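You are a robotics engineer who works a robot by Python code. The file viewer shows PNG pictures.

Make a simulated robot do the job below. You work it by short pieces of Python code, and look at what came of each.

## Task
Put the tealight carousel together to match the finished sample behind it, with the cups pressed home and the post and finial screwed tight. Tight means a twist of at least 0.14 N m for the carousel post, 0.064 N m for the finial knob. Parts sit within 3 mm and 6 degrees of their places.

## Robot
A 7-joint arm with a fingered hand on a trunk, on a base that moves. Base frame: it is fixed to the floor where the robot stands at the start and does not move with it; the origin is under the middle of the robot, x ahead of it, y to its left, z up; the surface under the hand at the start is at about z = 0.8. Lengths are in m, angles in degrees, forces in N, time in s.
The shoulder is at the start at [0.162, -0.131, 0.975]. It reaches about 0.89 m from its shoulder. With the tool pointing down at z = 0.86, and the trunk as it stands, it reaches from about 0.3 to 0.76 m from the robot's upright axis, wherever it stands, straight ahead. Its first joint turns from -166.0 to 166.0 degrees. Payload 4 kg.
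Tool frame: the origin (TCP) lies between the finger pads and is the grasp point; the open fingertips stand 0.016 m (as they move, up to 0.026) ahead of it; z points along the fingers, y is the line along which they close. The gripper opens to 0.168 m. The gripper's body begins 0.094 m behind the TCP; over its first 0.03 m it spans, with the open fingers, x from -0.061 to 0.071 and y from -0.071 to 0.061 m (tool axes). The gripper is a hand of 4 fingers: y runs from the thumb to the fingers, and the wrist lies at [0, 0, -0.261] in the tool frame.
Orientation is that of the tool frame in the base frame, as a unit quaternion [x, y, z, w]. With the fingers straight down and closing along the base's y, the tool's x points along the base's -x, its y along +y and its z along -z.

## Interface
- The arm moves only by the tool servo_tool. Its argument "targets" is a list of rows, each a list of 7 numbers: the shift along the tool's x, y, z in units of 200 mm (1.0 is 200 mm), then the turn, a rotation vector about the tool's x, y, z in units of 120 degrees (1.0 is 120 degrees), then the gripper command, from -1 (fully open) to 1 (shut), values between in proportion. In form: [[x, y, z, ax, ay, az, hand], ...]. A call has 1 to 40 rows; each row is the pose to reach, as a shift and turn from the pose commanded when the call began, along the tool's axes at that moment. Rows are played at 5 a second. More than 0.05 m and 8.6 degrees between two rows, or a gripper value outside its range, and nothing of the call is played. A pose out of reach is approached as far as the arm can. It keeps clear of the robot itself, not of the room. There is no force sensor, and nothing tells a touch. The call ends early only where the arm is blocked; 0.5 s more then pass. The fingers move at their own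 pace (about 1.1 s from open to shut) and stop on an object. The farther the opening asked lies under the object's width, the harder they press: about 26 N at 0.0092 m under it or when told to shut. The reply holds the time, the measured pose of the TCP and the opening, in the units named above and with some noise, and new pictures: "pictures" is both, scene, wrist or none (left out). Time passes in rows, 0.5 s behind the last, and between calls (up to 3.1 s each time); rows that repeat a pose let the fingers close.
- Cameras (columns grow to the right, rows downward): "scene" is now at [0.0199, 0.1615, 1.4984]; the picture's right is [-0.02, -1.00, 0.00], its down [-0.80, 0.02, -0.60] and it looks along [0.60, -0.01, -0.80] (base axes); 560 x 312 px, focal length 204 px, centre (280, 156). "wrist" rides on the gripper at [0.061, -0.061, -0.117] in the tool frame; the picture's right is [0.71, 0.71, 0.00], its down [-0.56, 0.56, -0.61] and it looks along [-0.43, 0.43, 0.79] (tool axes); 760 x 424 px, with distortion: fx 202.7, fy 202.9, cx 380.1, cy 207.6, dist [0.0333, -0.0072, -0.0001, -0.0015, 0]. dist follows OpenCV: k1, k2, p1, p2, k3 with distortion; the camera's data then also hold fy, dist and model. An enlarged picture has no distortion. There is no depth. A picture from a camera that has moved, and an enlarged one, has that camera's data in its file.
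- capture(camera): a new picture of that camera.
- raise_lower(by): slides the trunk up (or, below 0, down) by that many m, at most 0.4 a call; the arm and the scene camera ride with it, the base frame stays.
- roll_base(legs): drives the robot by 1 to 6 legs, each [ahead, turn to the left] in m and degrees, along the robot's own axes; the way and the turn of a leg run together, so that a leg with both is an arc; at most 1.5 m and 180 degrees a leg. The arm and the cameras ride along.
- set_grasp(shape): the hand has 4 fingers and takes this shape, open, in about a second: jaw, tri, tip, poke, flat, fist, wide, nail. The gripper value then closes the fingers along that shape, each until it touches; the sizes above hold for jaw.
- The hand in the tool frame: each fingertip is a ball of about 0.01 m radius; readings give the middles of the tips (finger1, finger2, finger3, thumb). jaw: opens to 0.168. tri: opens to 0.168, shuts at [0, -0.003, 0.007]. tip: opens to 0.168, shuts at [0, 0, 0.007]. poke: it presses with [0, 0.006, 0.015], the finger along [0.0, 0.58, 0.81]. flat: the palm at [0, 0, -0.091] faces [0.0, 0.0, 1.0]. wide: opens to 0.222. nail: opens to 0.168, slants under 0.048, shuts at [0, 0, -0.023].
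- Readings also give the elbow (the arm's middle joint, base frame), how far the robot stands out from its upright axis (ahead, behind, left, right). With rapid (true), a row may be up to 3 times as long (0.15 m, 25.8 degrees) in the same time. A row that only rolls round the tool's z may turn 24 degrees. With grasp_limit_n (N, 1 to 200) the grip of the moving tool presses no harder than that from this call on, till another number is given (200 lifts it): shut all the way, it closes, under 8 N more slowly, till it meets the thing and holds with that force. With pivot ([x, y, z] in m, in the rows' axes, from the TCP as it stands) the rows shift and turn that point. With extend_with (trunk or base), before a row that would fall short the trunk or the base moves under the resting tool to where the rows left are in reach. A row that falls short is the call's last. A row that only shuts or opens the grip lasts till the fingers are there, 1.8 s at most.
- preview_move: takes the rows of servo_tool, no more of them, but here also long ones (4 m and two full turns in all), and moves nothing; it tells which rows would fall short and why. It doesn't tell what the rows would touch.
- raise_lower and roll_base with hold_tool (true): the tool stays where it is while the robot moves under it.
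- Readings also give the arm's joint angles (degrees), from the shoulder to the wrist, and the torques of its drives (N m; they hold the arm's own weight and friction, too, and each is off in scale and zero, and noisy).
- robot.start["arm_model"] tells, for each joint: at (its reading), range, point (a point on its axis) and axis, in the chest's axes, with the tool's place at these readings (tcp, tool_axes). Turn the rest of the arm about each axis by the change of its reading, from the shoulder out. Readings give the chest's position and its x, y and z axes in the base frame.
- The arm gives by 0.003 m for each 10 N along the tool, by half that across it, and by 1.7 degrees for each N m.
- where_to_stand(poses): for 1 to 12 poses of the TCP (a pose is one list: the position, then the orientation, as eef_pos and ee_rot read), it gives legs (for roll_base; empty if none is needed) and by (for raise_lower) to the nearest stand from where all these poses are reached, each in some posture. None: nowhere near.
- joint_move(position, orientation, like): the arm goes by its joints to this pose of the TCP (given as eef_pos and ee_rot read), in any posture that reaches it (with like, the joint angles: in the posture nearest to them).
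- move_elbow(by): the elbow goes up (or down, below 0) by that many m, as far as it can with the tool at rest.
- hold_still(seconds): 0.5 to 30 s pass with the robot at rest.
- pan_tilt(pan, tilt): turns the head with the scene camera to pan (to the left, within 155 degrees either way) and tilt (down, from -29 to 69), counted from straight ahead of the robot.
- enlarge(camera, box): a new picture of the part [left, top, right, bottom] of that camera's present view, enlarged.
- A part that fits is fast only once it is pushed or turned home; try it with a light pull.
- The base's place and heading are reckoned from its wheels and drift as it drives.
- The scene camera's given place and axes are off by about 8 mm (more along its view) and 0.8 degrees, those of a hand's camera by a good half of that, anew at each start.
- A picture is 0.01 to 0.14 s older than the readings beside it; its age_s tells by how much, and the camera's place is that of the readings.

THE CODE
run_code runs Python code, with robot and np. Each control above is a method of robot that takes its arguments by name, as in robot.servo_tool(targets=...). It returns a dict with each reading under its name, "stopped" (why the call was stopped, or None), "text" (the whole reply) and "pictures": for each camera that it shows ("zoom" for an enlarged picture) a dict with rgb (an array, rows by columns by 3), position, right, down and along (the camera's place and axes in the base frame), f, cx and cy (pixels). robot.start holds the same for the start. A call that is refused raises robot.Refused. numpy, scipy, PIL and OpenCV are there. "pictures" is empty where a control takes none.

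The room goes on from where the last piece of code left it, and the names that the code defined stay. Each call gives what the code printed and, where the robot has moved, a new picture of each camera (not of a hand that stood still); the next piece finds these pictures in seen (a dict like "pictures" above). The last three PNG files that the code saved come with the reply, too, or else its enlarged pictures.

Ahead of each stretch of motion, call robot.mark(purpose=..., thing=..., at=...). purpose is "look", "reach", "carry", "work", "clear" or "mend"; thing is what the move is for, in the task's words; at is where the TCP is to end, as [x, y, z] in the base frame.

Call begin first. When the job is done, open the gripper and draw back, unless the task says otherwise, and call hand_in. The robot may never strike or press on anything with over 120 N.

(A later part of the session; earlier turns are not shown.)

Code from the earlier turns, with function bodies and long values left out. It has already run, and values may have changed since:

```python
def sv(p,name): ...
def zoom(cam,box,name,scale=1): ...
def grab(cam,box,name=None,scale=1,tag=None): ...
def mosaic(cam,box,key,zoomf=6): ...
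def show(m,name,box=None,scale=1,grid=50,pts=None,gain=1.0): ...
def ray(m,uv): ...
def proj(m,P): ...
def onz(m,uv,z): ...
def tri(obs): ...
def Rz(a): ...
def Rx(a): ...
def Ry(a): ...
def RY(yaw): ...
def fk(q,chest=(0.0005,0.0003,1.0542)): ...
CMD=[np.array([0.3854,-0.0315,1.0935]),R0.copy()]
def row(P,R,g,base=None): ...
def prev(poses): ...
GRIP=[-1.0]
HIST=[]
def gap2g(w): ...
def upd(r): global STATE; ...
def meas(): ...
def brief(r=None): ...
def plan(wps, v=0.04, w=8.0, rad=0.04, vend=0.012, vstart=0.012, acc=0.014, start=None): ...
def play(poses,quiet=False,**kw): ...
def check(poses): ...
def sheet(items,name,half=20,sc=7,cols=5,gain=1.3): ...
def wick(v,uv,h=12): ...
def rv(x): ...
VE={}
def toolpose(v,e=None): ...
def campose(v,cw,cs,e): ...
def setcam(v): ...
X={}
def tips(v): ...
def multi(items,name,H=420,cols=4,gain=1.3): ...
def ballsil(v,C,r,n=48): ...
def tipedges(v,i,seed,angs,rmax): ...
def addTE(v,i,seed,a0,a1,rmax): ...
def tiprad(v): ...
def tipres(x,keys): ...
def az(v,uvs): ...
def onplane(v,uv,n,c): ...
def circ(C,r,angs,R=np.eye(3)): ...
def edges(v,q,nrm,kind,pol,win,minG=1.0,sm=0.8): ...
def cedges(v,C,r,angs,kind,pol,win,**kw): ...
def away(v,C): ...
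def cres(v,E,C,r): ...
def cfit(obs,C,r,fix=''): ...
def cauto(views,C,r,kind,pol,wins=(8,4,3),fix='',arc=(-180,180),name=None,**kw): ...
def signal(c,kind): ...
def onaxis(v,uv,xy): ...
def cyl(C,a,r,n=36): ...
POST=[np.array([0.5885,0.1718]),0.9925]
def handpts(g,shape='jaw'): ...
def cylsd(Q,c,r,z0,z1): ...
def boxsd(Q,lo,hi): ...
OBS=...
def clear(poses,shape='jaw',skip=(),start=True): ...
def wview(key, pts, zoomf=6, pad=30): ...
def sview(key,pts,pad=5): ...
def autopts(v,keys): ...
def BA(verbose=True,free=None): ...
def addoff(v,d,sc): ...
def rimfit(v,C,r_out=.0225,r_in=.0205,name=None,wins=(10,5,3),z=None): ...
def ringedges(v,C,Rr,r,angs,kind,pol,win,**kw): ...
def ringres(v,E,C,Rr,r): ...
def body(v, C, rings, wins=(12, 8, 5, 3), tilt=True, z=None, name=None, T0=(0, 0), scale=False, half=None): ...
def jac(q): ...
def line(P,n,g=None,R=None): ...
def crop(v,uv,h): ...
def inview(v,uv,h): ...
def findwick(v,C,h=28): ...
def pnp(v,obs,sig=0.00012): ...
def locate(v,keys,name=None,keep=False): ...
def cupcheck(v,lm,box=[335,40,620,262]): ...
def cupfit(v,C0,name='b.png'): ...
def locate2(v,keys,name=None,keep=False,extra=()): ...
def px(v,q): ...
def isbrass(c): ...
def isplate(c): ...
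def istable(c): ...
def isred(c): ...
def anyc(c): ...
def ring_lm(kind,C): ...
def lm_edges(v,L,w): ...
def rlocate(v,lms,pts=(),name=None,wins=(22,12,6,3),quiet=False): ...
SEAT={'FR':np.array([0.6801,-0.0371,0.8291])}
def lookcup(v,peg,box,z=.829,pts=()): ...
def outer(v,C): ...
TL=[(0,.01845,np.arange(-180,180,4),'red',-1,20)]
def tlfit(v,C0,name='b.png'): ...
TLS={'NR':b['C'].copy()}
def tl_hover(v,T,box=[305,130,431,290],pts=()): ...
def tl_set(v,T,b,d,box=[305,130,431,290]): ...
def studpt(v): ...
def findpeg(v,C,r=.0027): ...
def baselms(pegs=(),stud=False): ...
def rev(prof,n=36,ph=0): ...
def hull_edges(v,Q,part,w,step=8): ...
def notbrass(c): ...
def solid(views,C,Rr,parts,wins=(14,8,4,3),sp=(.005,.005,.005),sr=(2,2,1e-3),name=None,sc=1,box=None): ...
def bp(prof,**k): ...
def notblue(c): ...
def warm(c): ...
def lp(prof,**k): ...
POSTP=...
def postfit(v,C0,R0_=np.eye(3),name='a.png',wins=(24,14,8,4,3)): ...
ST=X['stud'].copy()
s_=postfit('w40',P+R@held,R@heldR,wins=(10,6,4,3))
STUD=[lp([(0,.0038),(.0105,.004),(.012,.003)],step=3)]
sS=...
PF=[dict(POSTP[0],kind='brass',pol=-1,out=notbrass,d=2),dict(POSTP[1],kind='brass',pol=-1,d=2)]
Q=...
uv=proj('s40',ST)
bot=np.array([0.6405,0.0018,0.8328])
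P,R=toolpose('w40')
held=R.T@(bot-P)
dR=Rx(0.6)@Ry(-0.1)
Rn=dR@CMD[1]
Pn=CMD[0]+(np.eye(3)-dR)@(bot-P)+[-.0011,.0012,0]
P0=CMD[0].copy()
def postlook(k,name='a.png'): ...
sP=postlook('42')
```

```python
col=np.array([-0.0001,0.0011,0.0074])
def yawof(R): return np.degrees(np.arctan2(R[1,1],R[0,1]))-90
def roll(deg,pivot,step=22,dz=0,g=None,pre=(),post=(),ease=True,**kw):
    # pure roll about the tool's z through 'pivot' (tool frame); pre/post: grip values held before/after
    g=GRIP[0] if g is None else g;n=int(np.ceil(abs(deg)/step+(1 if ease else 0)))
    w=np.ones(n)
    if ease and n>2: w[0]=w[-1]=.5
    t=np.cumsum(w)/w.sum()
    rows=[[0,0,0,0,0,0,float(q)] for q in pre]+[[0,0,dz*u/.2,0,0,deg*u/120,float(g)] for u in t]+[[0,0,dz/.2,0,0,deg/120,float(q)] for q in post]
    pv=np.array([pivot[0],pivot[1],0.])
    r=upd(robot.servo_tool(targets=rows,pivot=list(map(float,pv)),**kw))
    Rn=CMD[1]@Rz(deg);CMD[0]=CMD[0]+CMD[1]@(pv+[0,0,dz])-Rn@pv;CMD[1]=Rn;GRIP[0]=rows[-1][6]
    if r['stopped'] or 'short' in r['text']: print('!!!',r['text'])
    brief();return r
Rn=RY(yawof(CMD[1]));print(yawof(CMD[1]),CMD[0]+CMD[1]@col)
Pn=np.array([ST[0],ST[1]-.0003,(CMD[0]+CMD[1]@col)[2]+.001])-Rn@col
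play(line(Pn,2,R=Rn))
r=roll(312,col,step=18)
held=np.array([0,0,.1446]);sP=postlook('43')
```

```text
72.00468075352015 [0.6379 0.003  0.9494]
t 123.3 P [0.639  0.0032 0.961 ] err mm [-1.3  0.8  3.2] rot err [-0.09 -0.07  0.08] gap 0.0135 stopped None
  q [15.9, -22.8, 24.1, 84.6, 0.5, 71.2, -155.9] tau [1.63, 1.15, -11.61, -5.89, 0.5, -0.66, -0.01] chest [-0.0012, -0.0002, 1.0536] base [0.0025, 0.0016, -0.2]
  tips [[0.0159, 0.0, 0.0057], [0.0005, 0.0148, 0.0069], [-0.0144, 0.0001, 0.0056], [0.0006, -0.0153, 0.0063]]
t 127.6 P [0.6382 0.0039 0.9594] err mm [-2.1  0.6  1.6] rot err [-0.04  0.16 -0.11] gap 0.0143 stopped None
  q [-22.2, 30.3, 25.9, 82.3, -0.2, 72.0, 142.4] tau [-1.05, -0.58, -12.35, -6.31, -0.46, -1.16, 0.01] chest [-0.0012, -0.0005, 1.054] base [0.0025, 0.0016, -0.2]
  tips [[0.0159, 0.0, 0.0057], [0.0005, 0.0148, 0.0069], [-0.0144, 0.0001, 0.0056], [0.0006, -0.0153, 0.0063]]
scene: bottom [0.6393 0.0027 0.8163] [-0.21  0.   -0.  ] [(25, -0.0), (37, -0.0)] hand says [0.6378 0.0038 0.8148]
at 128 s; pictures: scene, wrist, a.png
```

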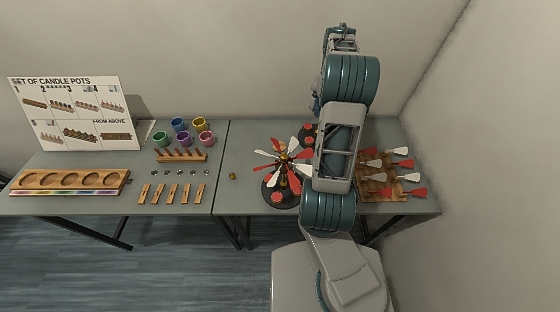

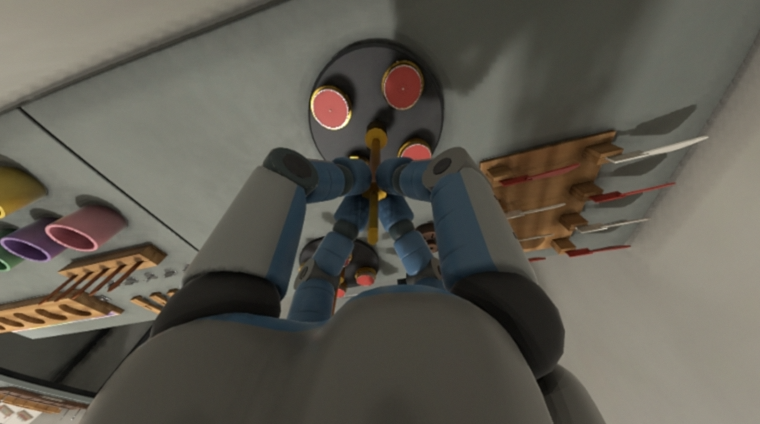

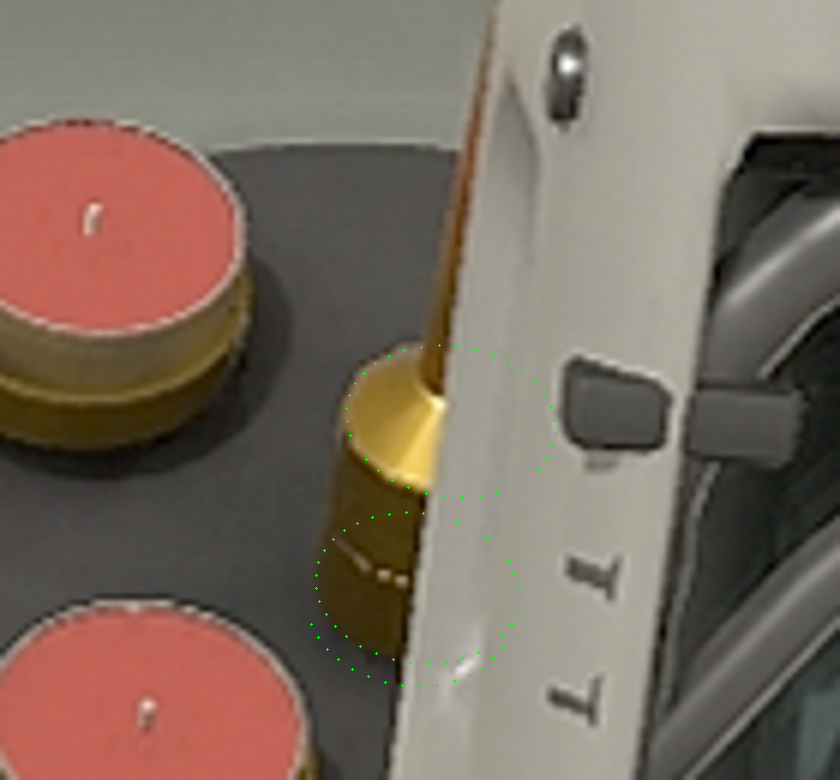

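```python
def spin(seq,**kw):
    # seq: list of (base-frame position, roll angle from now in deg, grip); the tool stays upright
    P0,Rb=CMD[0].copy(),CMD[1].copy()
    rows=[list(Rb.T@(np.array(P)-P0)/.2)+[0,0,a/120,float(g)] for P,a,g in seq]
    r=upd(robot.servo_tool(targets=rows,**kw));CMD[0]=np.array(seq[-1][0],float);CMD[1]=Rb@Rz(seq[-1][1]);GRIP[0]=seq[-1][2]
    if r['stopped'] or 'short' in r['text']: print('!!!',r['text'])
    brief();return r
def ramp(deg,step=23):
    n=int(np.ceil(abs(deg)/step+1));w=np.ones(n);w[0]=w[-1]=.5;return np.cumsum(w)/w.sum()
def stroke(axis,z,back,fwd,dz,gopen,force,step=22):
    P0=CMD[0].copy();P1=np.array([*axis,z])
    seq=[(P0,0,gopen),(P1,0,gopen)]+[(P1,-back*u,gopen) for u in ramp(back)]+[(P1,-back,1.0)]+[(P1-[0,0,dz*u],-back+fwd*u,1.0) for u in ramp(fwd,step)]
    return spin(seq,grasp_limit_n=force)
AX=np.array([0.6382,0.0033])
r=stroke(AX,0.9598,312,320,0.0017,gap2g(.03),10)
def foot(k,zc):
    v='w'+k;mosaic('wrist',[300,35,450,250],v);setcam(v);rlocate(v,baselms(),[],None,quiet=True)
    s_=solid([v],[ST[0],ST[1],zc],np.eye(3),POSTP,name='a.png',sp=(.0003,.0003,.005),sr=(.3,.3,1e-3),wins=(10,6,4,3));P,R=toolpose(v)
    print('tool',P,'bottom',s_['C'],s_['rot'],s_['res'],'collar in hand',R.T@(s_['C']+s_['R'][:,2]*.1385-P));return s_
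s_=foot('44',.814)
```

```text
t 136.6 P [0.6378 0.0039 0.9578] err mm [-0.4  0.6 -0.3] rot err [-0.13  0.22 -0.15] gap 0.0162 stopped None
  q [-23.0, 30.9, 25.8, 82.5, 0.7, 71.8, 149.5] tau [-0.55, -0.84, -13.4, -6.03, -0.08, -0.19, -0.03] chest [-0.0007, -0.0005, 1.0538] base [0.0025, 0.0016, -0.2]
  tips [[0.0174, -0.0004, 0.0063], [-0.0008, 0.0137, 0.0065], [-0.0157, -0.0002, 0.0059], [0.0006, -0.0171, 0.0057]]
tool [0.6379 0.0049 0.9574] bottom [0.6388 0.0043 0.8121] [-0.18 -0.28  0.  ] 0.61 collar in hand [ 0.0002 -0.0001  0.0068]
at 137 s; pictures: scene, wrist, a.png
```

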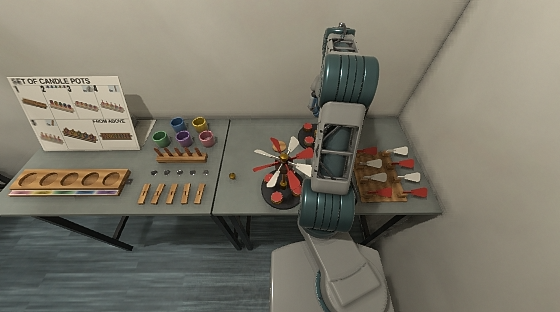

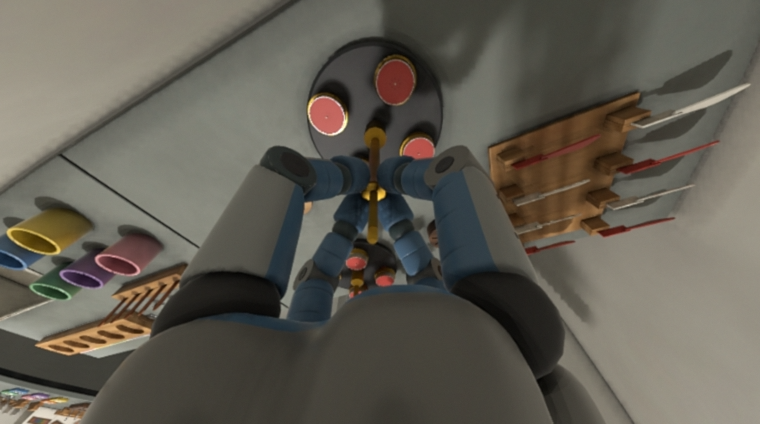

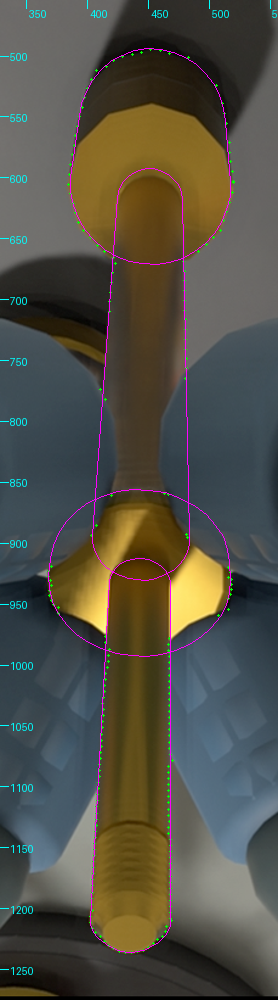

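```python
sP=postlook('44')
ims=[]
for v in['s40','s42','s43','s44']:
    uv=proj(v,ST);ims.append((v,uv+[0,-15],45,[proj(v,np.vstack([circ([ST[0],ST[1],.812+h],.0126,np.arange(90,271,10)) for h in(0,.014,.03)]))]))
multi(ims,'a.png',400,4,gain=1.6)
```

```text
scene: bottom [0.6393 0.0023 0.815 ] [-2.07  0.   -0.  ] [(26, -0.1), (36, 0.0)] hand says [0.6372 0.0036 0.8132]
at 137 s; pictures: a.png
```

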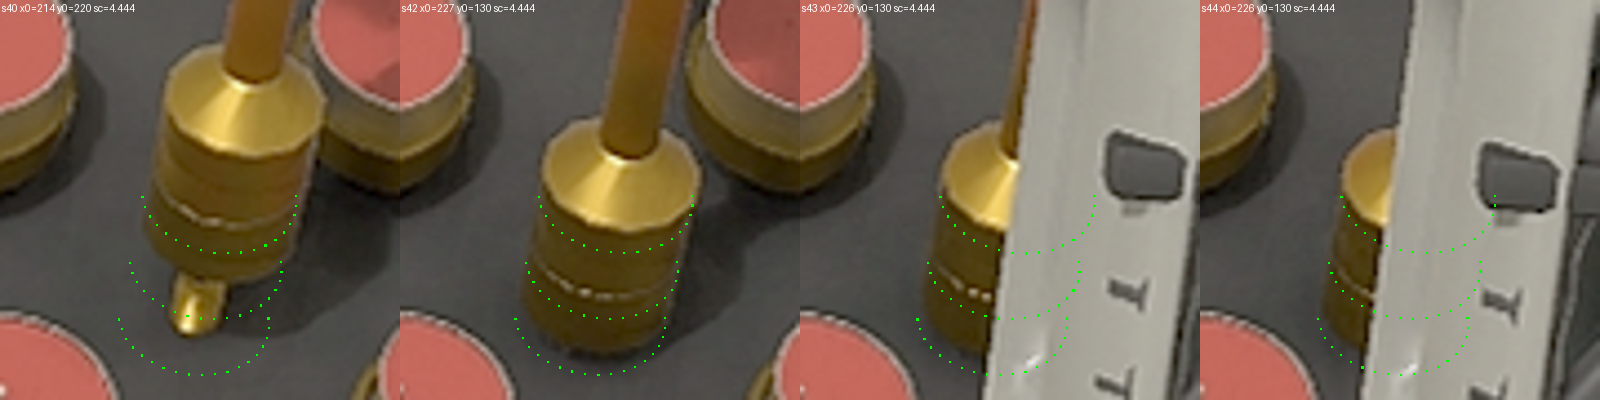

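```python
r=stroke(AX,0.958,320,320,0.0013,gap2g(.03),10)
s_=foot('45',.813);sP=postlook('45','b.png')
def foots(vs): multi([(v,proj(v,ST)+[0,-15],45,[proj(v,np.vstack([circ([ST[0],ST[1],.812+h],.0126,np.arange(90,271,10)) for h in(0,.014,.03)]))]) for v in vs],'b.png',400,4,gain=1.6)
foots(['s42','s43','s44','s45'])
```

```text
t 145.7 P [0.6383 0.0034 0.9572] err mm [0.1 0.1 0.5] rot err [ 0.13  0.19 -0.08] gap 0.0155 stopped None
  q [-22.5, 30.7, 26.0, 82.5, -0.1, 71.7, 149.9] tau [-0.06, -0.69, -12.98, -6.03, -0.09, -0.05, -0.03] chest [-0.0007, -0.0005, 1.0539] base [0.0025, 0.0016, -0.2]
  tips [[0.0163, 0.0007, 0.0059], [0.0003, 0.0151, 0.0062], [-0.0157, -0.0002, 0.0059], [0.0006, -0.0171, 0.0057]]
tool [0.6382 0.0037 0.9575] bottom [0.6387 0.0036 0.8125] [-0.21 -0.38  0.  ] 0.59 collar in hand [-0.0005  0.0002  0.0065]
scene: bottom [0.6393 0.0028 0.8145] [-0.31  0.   -0.  ] [(28, -0.0), (37, 0.0)] hand says [0.6378 0.0037 0.8126]
at 146 s; pictures: scene, wrist, a.png, b.png
```

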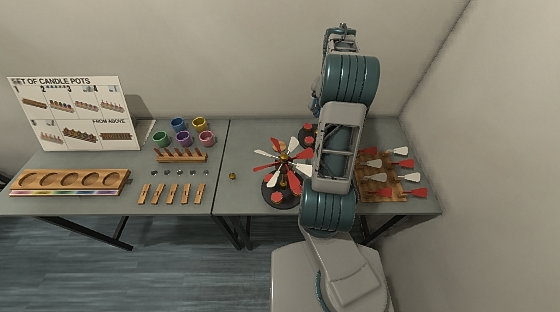

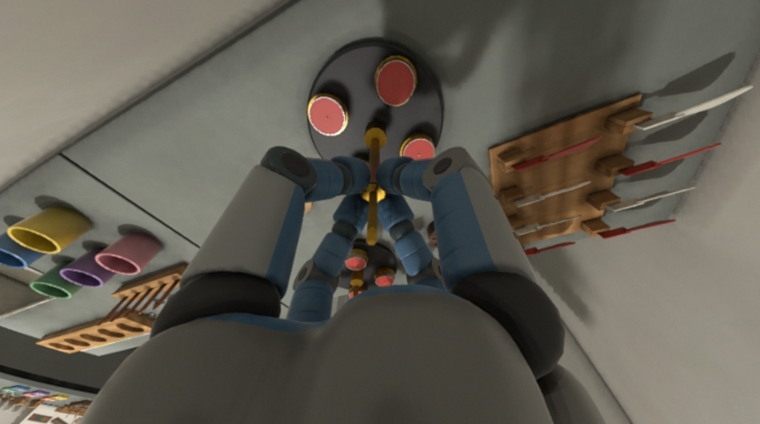

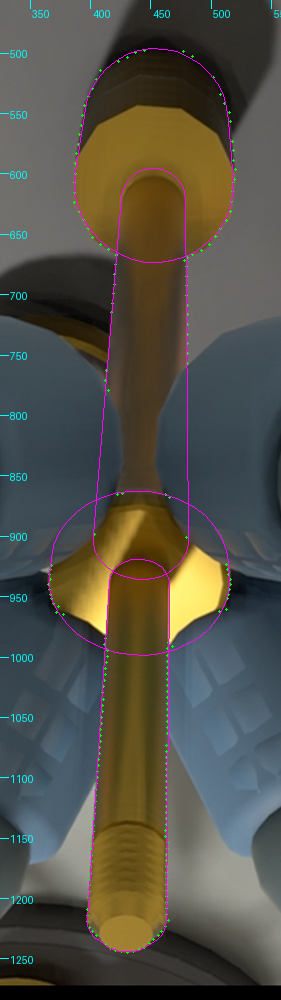

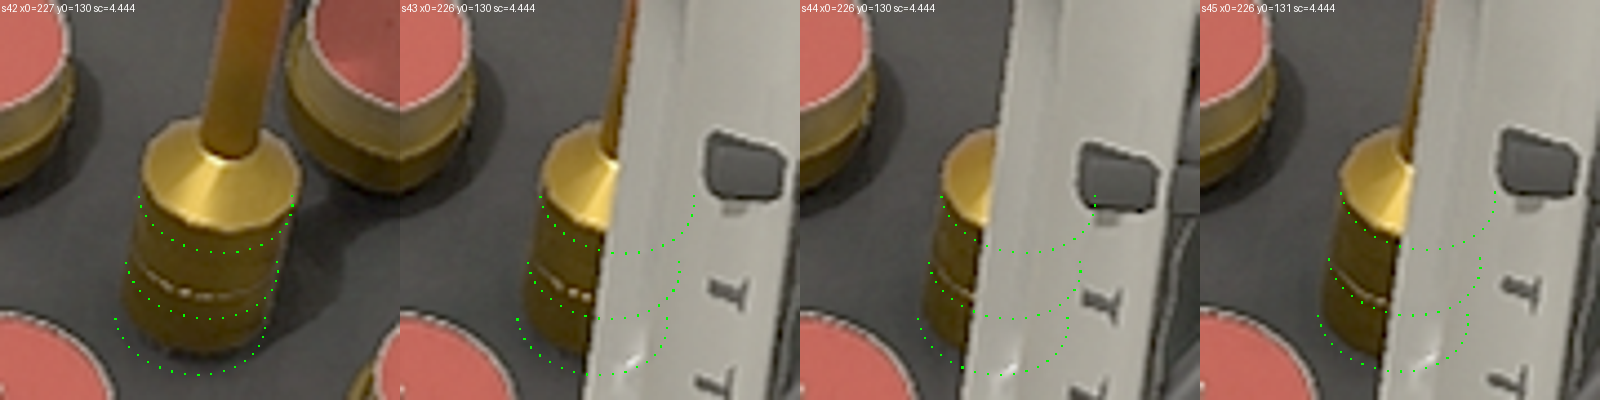

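```python
r=stroke(AX,0.957,320,320,0.001,gap2g(.03),10)
sP=postlook('46','b.png');foots(['s42','s44','s45','s46'])
```

```text
t 154.9 P [0.638  0.0036 0.957 ] err mm [-0.2  0.3  1. ] rot err [ 0.22  0.13 -0.08] gap 0.0155 stopped None
  q [-22.4, 30.7, 25.8, 83.0, -0.7, 71.3, 150.5] tau [-0.56, -1.07, -13.87, -6.64, -0.28, 0.25, 0.03] chest [0.0002, -0.001, 1.0544] base [0.0025, 0.0016, -0.2]
  tips [[0.0163, 0.0007, 0.0059], [0.0003, 0.0151, 0.0062], [-0.0157, -0.0002, 0.0059], [0.0006, -0.0171, 0.0057]]
scene: bottom [0.6393 0.0028 0.8133] [-0.03 -0.   -0.  ] [(27, -0.1), (39, 0.0)] hand says [0.6377 0.0042 0.8124]
at 155 s; pictures: scene, wrist, b.png
```

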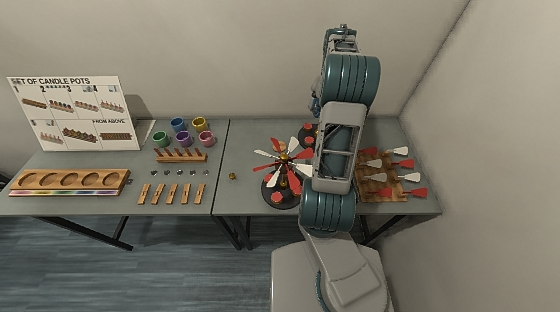

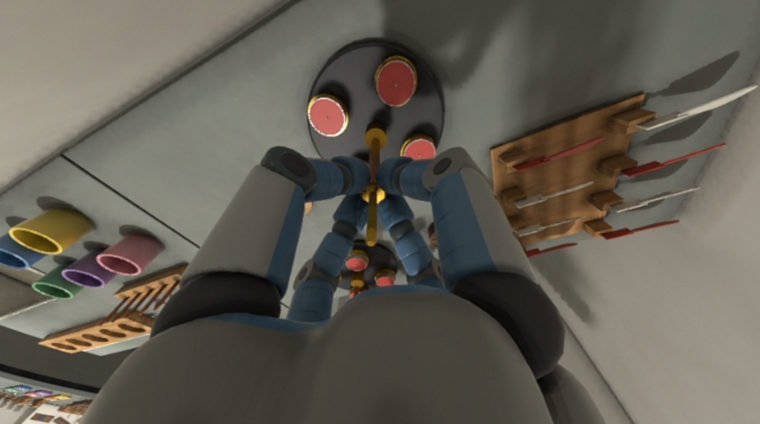

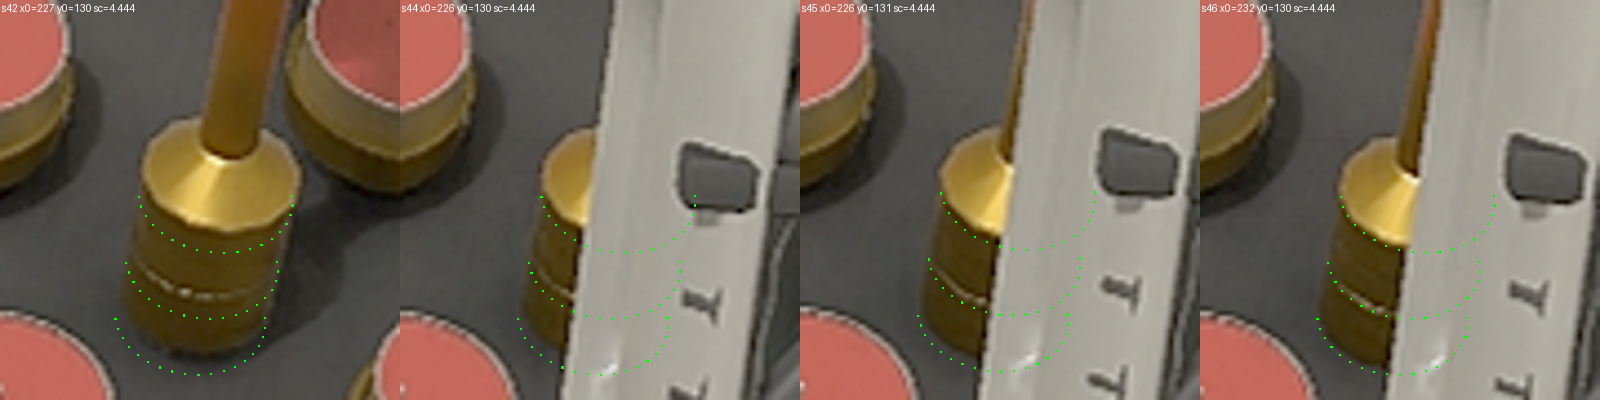

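```python
r=stroke(AX,0.956,320,320,0.001,gap2g(.03),10)
sP=postlook('47','b.png');foots(['s44','s45','s46','s47'])
```

```text
t 164.0 P [0.6383 0.0023 0.9529] err mm [ 0.1 -1.  -2.1] rot err [0.32 0.06 0.27] gap 0.0154 stopped None
  q [-22.4, 30.9, 26.0, 82.9, -0.9, 71.2, 150.1] tau [0.62, -0.08, -13.13, -6.36, 0.23, -0.04, 0.2] chest [0.0, -0.0008, 1.0541] base [0.0025, 0.0016, -0.2]
  tips [[0.0163, 0.0007, 0.0059], [-0.0003, 0.0165, 0.0068], [-0.0157, -0.0002, 0.0059], [0.0006, -0.0159, 0.0058]]
scene: bottom [0.6393 0.0026 0.8125] [-0.16  0.   -0.  ] [(22, -0.1), (36, 0.0)] hand says [0.6381 0.0031 0.8083]
at 164 s; pictures: scene, wrist, b.png
```

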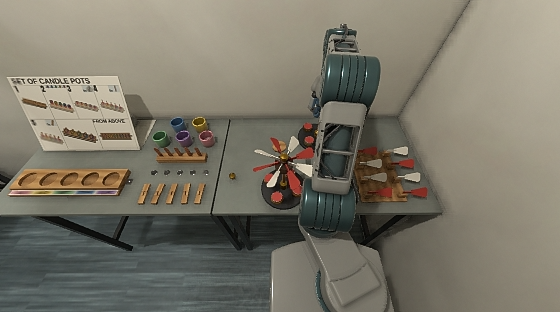

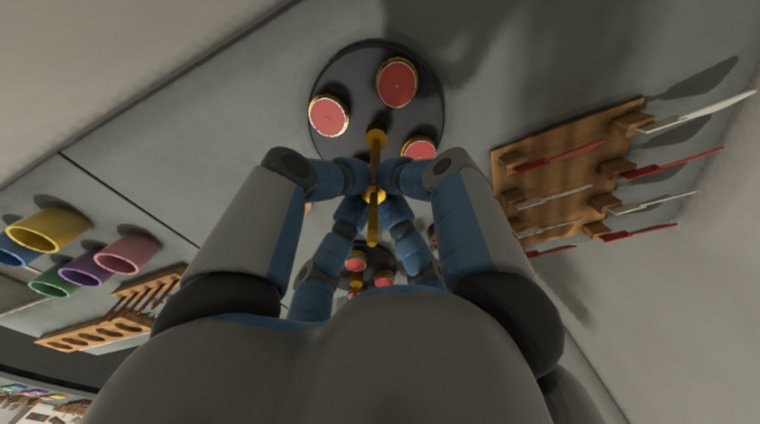

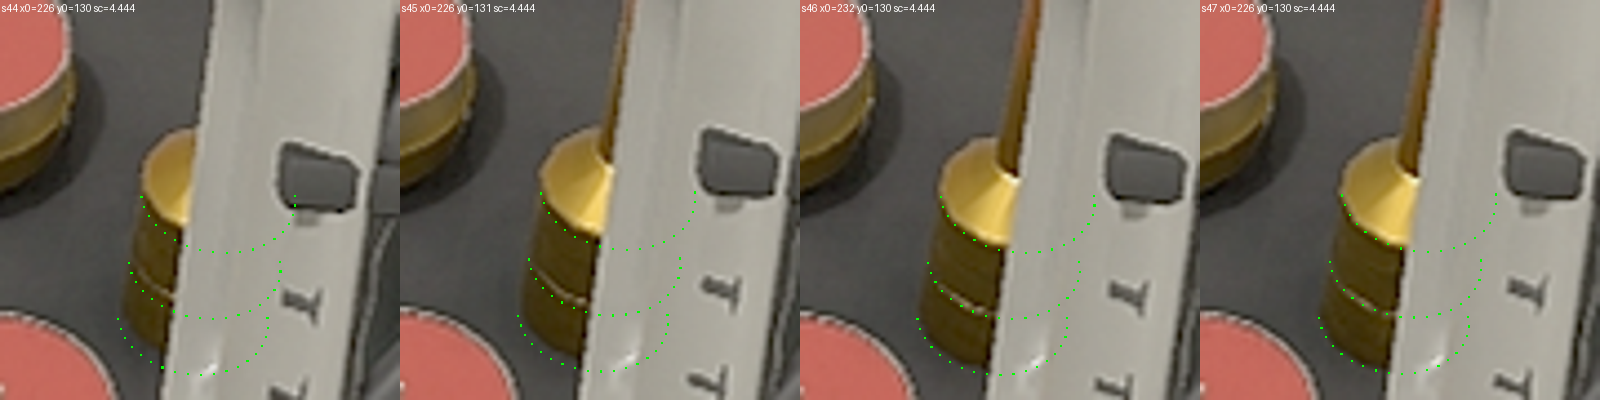

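```python
upd(robot.hold_still(seconds=0.5));brief()
v='w47';mosaic('wrist',[300,35,450,250],v);setcam(v);rlocate(v,baselms(),[],'a.png')
for k in TLS: 
    try: print(k,body(v,[*SEAT[k][:2],.838],TL,wins=(12,6,3),tilt=False,z=.838)['C']-SEAT[k])
    except Exception as e: print(k,e)
print([h['joint torques'][6] for h in HIST[-8:]], np.mean([h['joint torques'][6] for h in HIST[:20]]),np.std([h['joint torques'][6] for h in HIST[:20]]))
```

```text
t 164.5 P [0.6382 0.0022 0.9527] err mm [ 0.  -1.1 -2.3] rot err [0.32 0.06 0.58] gap 0.0164 stopped None
  q [-22.4, 30.8, 26.0, 83.0, -0.8, 71.1, 149.8] tau [0.59, 0.09, -13.52, -6.25, 0.22, -0.24, 0.19] chest [0.0, -0.0009, 1.0541] base [0.0025, 0.0016, -0.2]
  tips [[0.0163, 0.0007, 0.0059], [0.0, 0.0148, 0.0057], [-0.0157, -0.0002, 0.0059], [-0.0001, -0.0161, 0.0041]]
w47 located [0.69 2.   0.59] [ 0.04 -0.01  0.03] sd [0.16 0.17 0.26] ([(5, 0.9), (21, 0.5), (5, 1.0), (63, 0.8)], [])
NR [0.0005 0.0005 0.0089]
FR [-0.0009  0.0016  0.0089]
FL [-0.0007 -0.0007  0.0089]
NL [-0.0007 -0.002   0.0089]
[-0.02, -0.01, 0.01, -0.03, -0.03, 0.03, 0.2, 0.19] -0.0235 0.029372606285449035
at 164 s; pictures: scene, wrist, a.png
```

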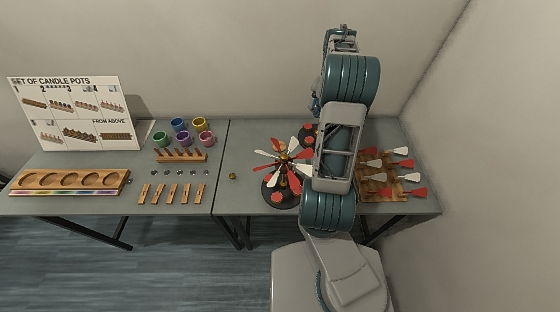

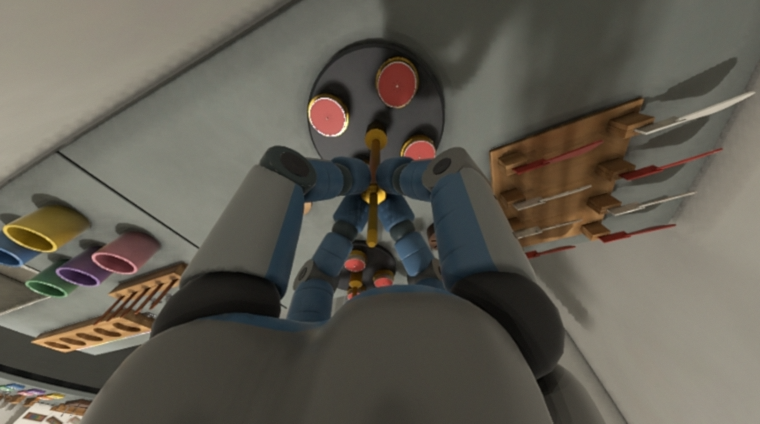

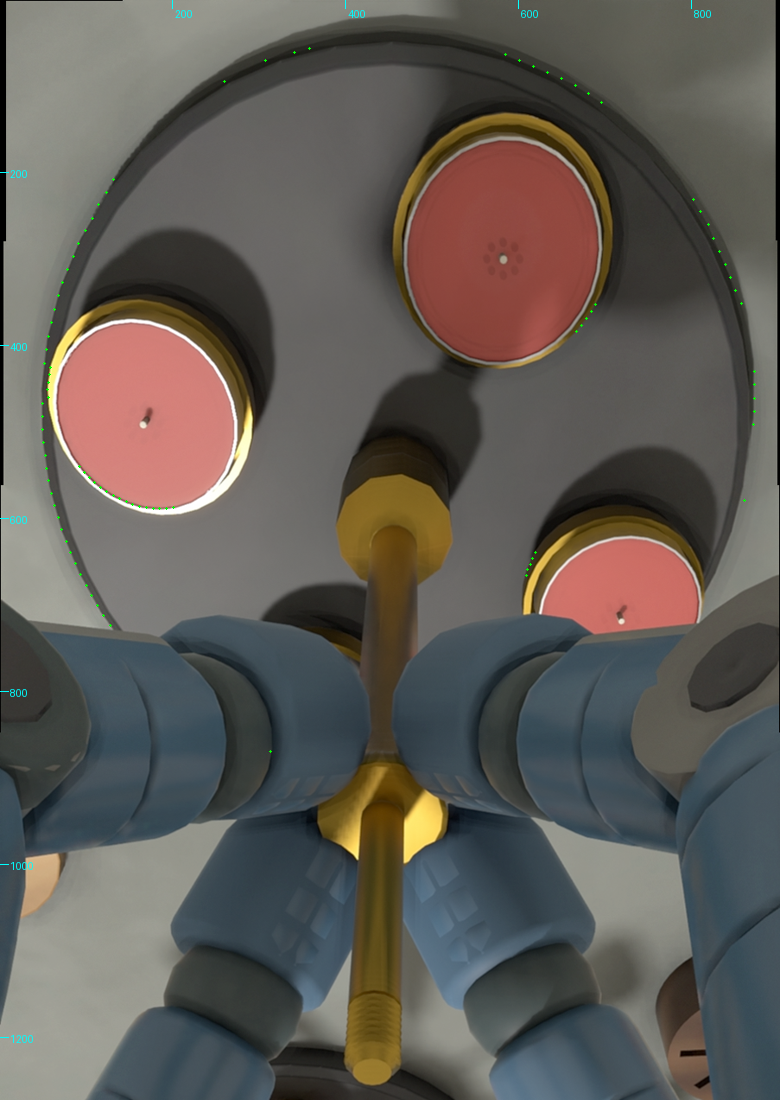

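```python
r=cauto(['s0','w0'],X['hubtop']-[0,0,.012],.029,'red',-1,arc=(-85,85),wins=(8,4,3));print('hub',r,X['hubtop']);HUB=r[0].copy()
sl=[((821,868),(809,920)),((892,933),(849,954)),((900,1023),(854,1008)),((845,1089),(826,1046)),((762,1096),(773,1054)),((694,1038),(735,1018)),((679,947),(726,963)),((731,875),(757,922))]
for s in sl:
    q=[onz('w0',(1000+a/1.4,b/1.4),HUB[2])-HUB for a,b in s];print([ (round(1000*np.linalg.norm(p),1),round(np.degrees(np.arctan2(p[1],p[0]))%45,1)) for p in q])
for k in X:
    if k[0] in 'LR': print(k,X[k])
# white blade L3 seen from above in w1, and L2 in w0
def w1(a,b): return (1500+a/1.1,b/1.1)
B3=X['L3in']
for nm,uv,z in[('stem end',w1(824,388),B3[2]),('root near',w1(882,398),B3[2]-.001),('root far',w1(836,458),B3[2]-.001)]: print(nm,onz('w1',uv,z)-B3)
B2=X['L2in']
for nm,a,b in[('root near',(1000.3,444.3),(1197,253)),('root far',(1000.3,422.3),(1162,289))]: print(nm,tri([('s0',a),('w0',b)])[0]-B2,tri([('s0',a),('w0',b)])[1])
mosaic('wrist',[485,80,760,250],'w47b');VE['w47b']=VE['w47'];setcam('w47b');show('w47b','a.png',scale=.95,grid=100,gain=1.3)
```

```text
hub (array([ 0.4235, -0.0378,  0.823 ]), np.float64(0.02906), 0.12) [ 0.4234 -0.0378  0.8354]
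[(np.float64(24.7), np.float64(27.1)), (np.float64(14.1), np.float64(26.3))]
[(np.float64(24.5), np.float64(26.0)), (np.float64(14.3), np.float64(27.2))]
[(np.float64(24.6), np.float64(26.5)), (np.float64(14.1), np.float64(25.9))]
[(np.float64(24.6), np.float64(25.7)), (np.float64(14.4), np.float64(28.2))]
[(np.float64(25.1), np.float64(26.1)), (np.float64(15.3), np.float64(25.8))]
[(np.float64(24.8), np.float64(26.3)), (np.float64(14.5), np.float64(27.7))]
[(np.float64(24.9), np.float64(26.4)), (np.float64(14.6), np.float64(26.2))]
[(np.float64(24.8), np.float64(27.1)), (np.float64(14.5), np.float64(26.8))]
L2in [ 0.4102 -0.144   0.8446]
L3in [ 0.4722 -0.1439  0.8443]
L4in [ 0.5343 -0.1438  0.8443]
R4in [ 0.5343 -0.2688  0.8443]
L1in [ 0.3488 -0.1439  0.8444]
L2out [ 0.41   -0.178   0.8455]
stem end [-0.     -0.0351  0.    ]
root near [-0.0058 -0.0274 -0.001 ]
root far [ 0.0053 -0.027  -0.001 ]
root near [-0.0053 -0.027  -0.0085] [np.float64(0.1), np.float64(0.1)]
root far [ 0.0048 -0.0269  0.0006] [np.float64(0.3), np.float64(0.3)]
at 164 s; pictures: a.png
```

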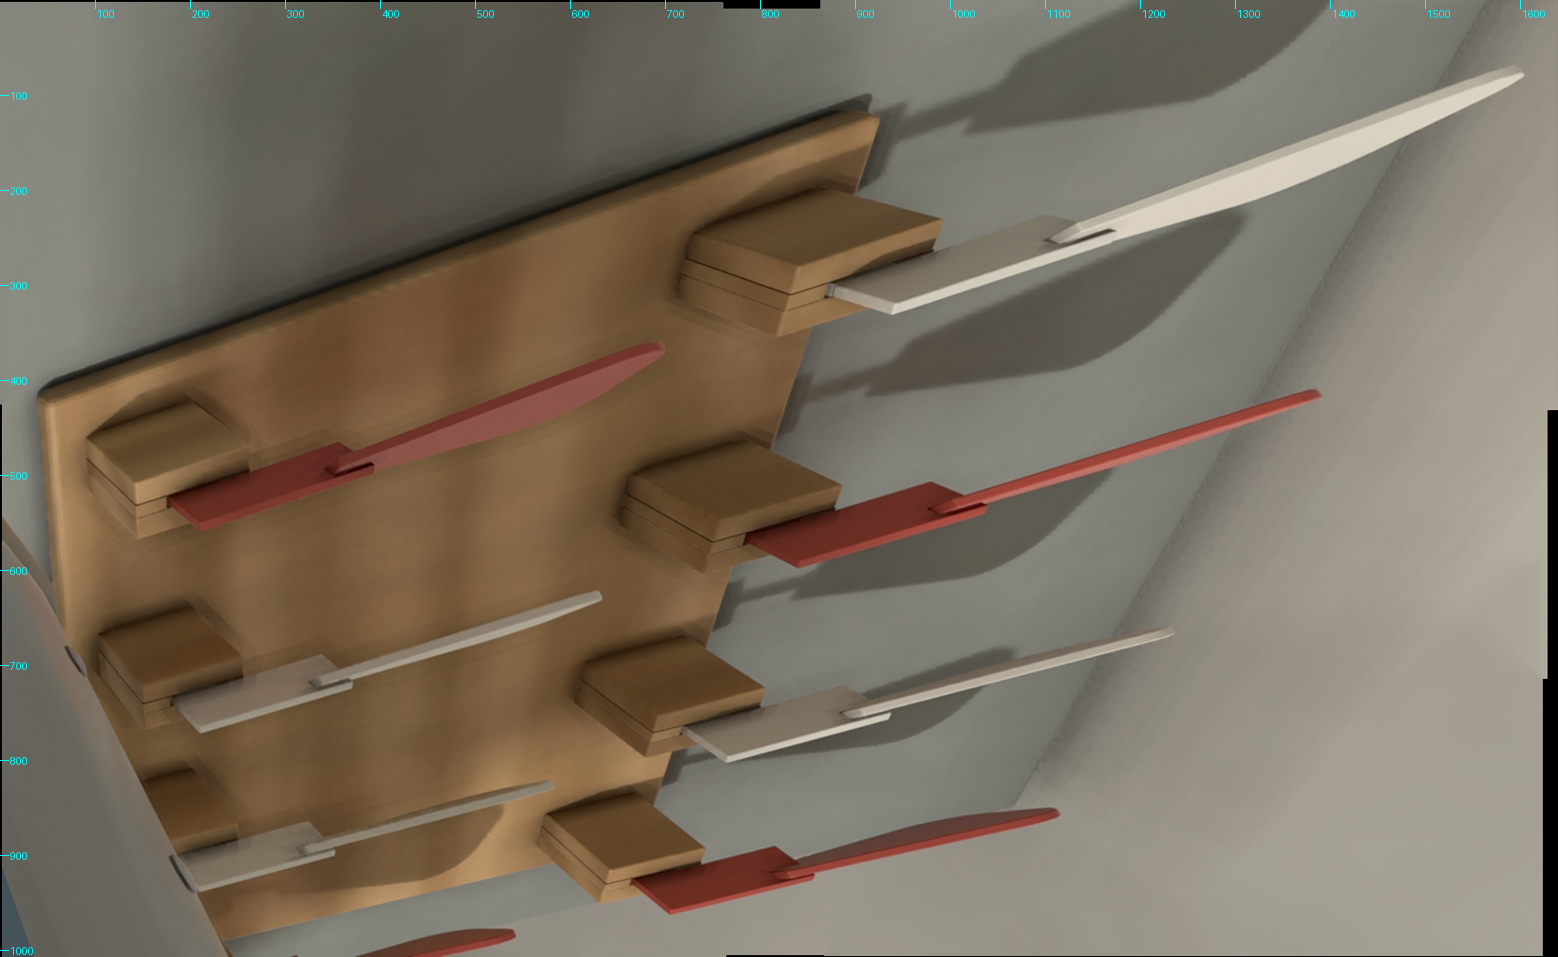

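```python
POST[0]=ST[:2].copy();POST[1]=0.998
OBS['post']=lambda Q:np.minimum(cylsd(Q,POST[0],.005,.8,POST[1]),cylsd(Q,POST[0],.009,POST[1]-.054,POST[1]-.046))
OBS['base']=lambda Q:cylsd(Q,POST[0],.085,.79,.842)
g=gap2g(.04);robot.mark(purpose='clear',thing='carousel post',at=[0.638,0.003,1.03])
play([(CMD[0],CMD[1],g)],quiet=True)
x0,y0=CMD[0][:2];print(yawof(CMD[1]))
ps=plan([([x0,y0,1.04],None,None),([.52,-.03,1.04],RY(-238),gap2g(.07)),([HUB[0]+.005,HUB[1]-.005,0.96],RY(-228),gap2g(.078)),([HUB[0],HUB[1],0.88],None,None),([HUB[0],HUB[1],0.8225],None,None)],rad=[0.025,0.06,0.05,0.02],vend=0.006,v=0.045)
if clear(ps)>0.004 and check(ps):
    robot.mark(purpose='reach',thing='hub',at=[HUB[0],HUB[1],0.822]);play(ps)
```

```text
-247.99531924647982
clear: {'sample': (20, [0.43, -0.04, 0.91]), 'wall': 38, 'rack': (19, [0.42, -0.04, 0.82]), 'pots': 384, 'finial': 315, 'post': (-22, [0.64, 0.0, 0.96]), 'base': 65}
at 166 s; pictures: scene, wrist
```

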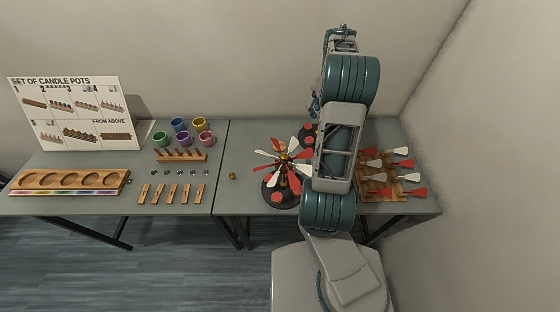

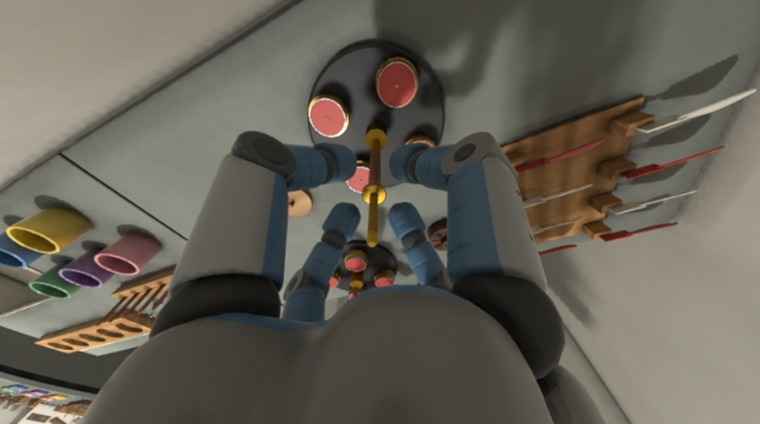

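```python
_hp=handpts;HELD=[None]
def handpts(g,shape='jaw'):
    H=_hp(g,shape)[:-1];return H if HELD[0] is None else np.vstack([H,HELD[0]])
if clear(ps)>0.004 and check(ps):
    robot.mark(purpose='reach',thing='hub',at=[HUB[0],HUB[1],0.822]);play(ps)
```

```text
clear: {'sample': (20, [0.43, -0.04, 0.91]), 'wall': 38, 'rack': (19, [0.42, -0.04, 0.82]), 'pots': 384, 'finial': 315, 'post': (10, [0.64, 0.0, 0.96]), 'base': 65}
14 rows: every row is in reach
t 168.8 P [ 0.4232 -0.0379  0.8241] err mm [-0.3 -0.1  1.6] rot err [ 0.2   0.16 -0.05] gap 0.0777 stopped None
  q [-35.5, 66.0, 10.1, 137.3, 0.0, 33.0, 107.5] tau [0.24, -0.49, -7.71, -4.27, -0.03, -0.11, 0.02] chest [-0.0001, -0.0008, 1.0539] base [0.0025, 0.0016, -0.2]
  tips [[0.0485, -0.0006, 0.0075], [0.0008, 0.0472, 0.0065], [-0.0479, 0.0005, 0.0071], [-0.0003, -0.0493, 0.0076]]
at 169 s; pictures: scene, wrist
```

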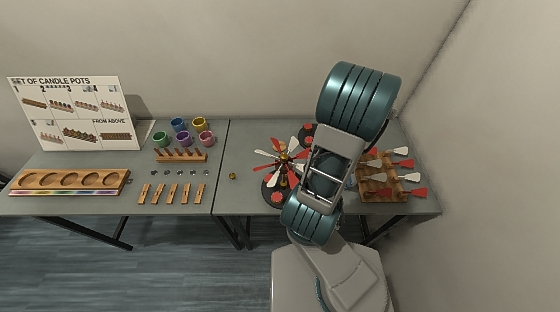

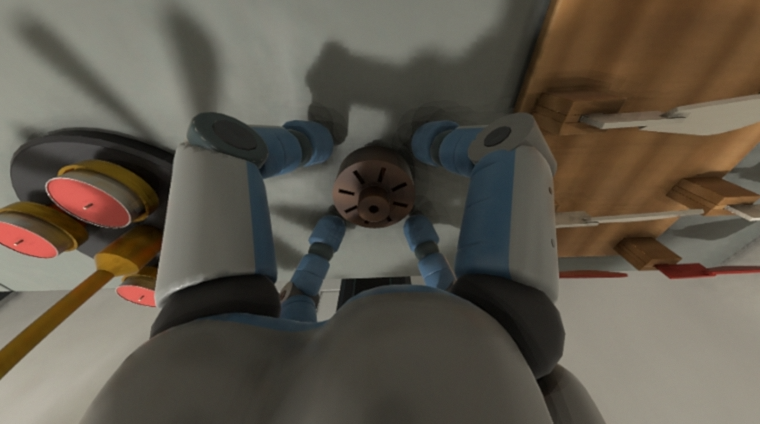

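```python
v='w48';mosaic('wrist',[312,135,438,235],v);setcam(v)
mosaic('wrist',[520,80,760,280],'w48b');setcam('w48b');mosaic('wrist',[0,170,126,255],'w48c');setcam('w48c')
locate2(v,['swick1','swick2'])
show(v,'a.png',[90,0,690,600],1.8,gain=1.6);show('w48b','b.png',scale=1,gain=1.4,grid=100)
```

```text
no landmarks
at 169 s; pictures: a.png, b.png
```

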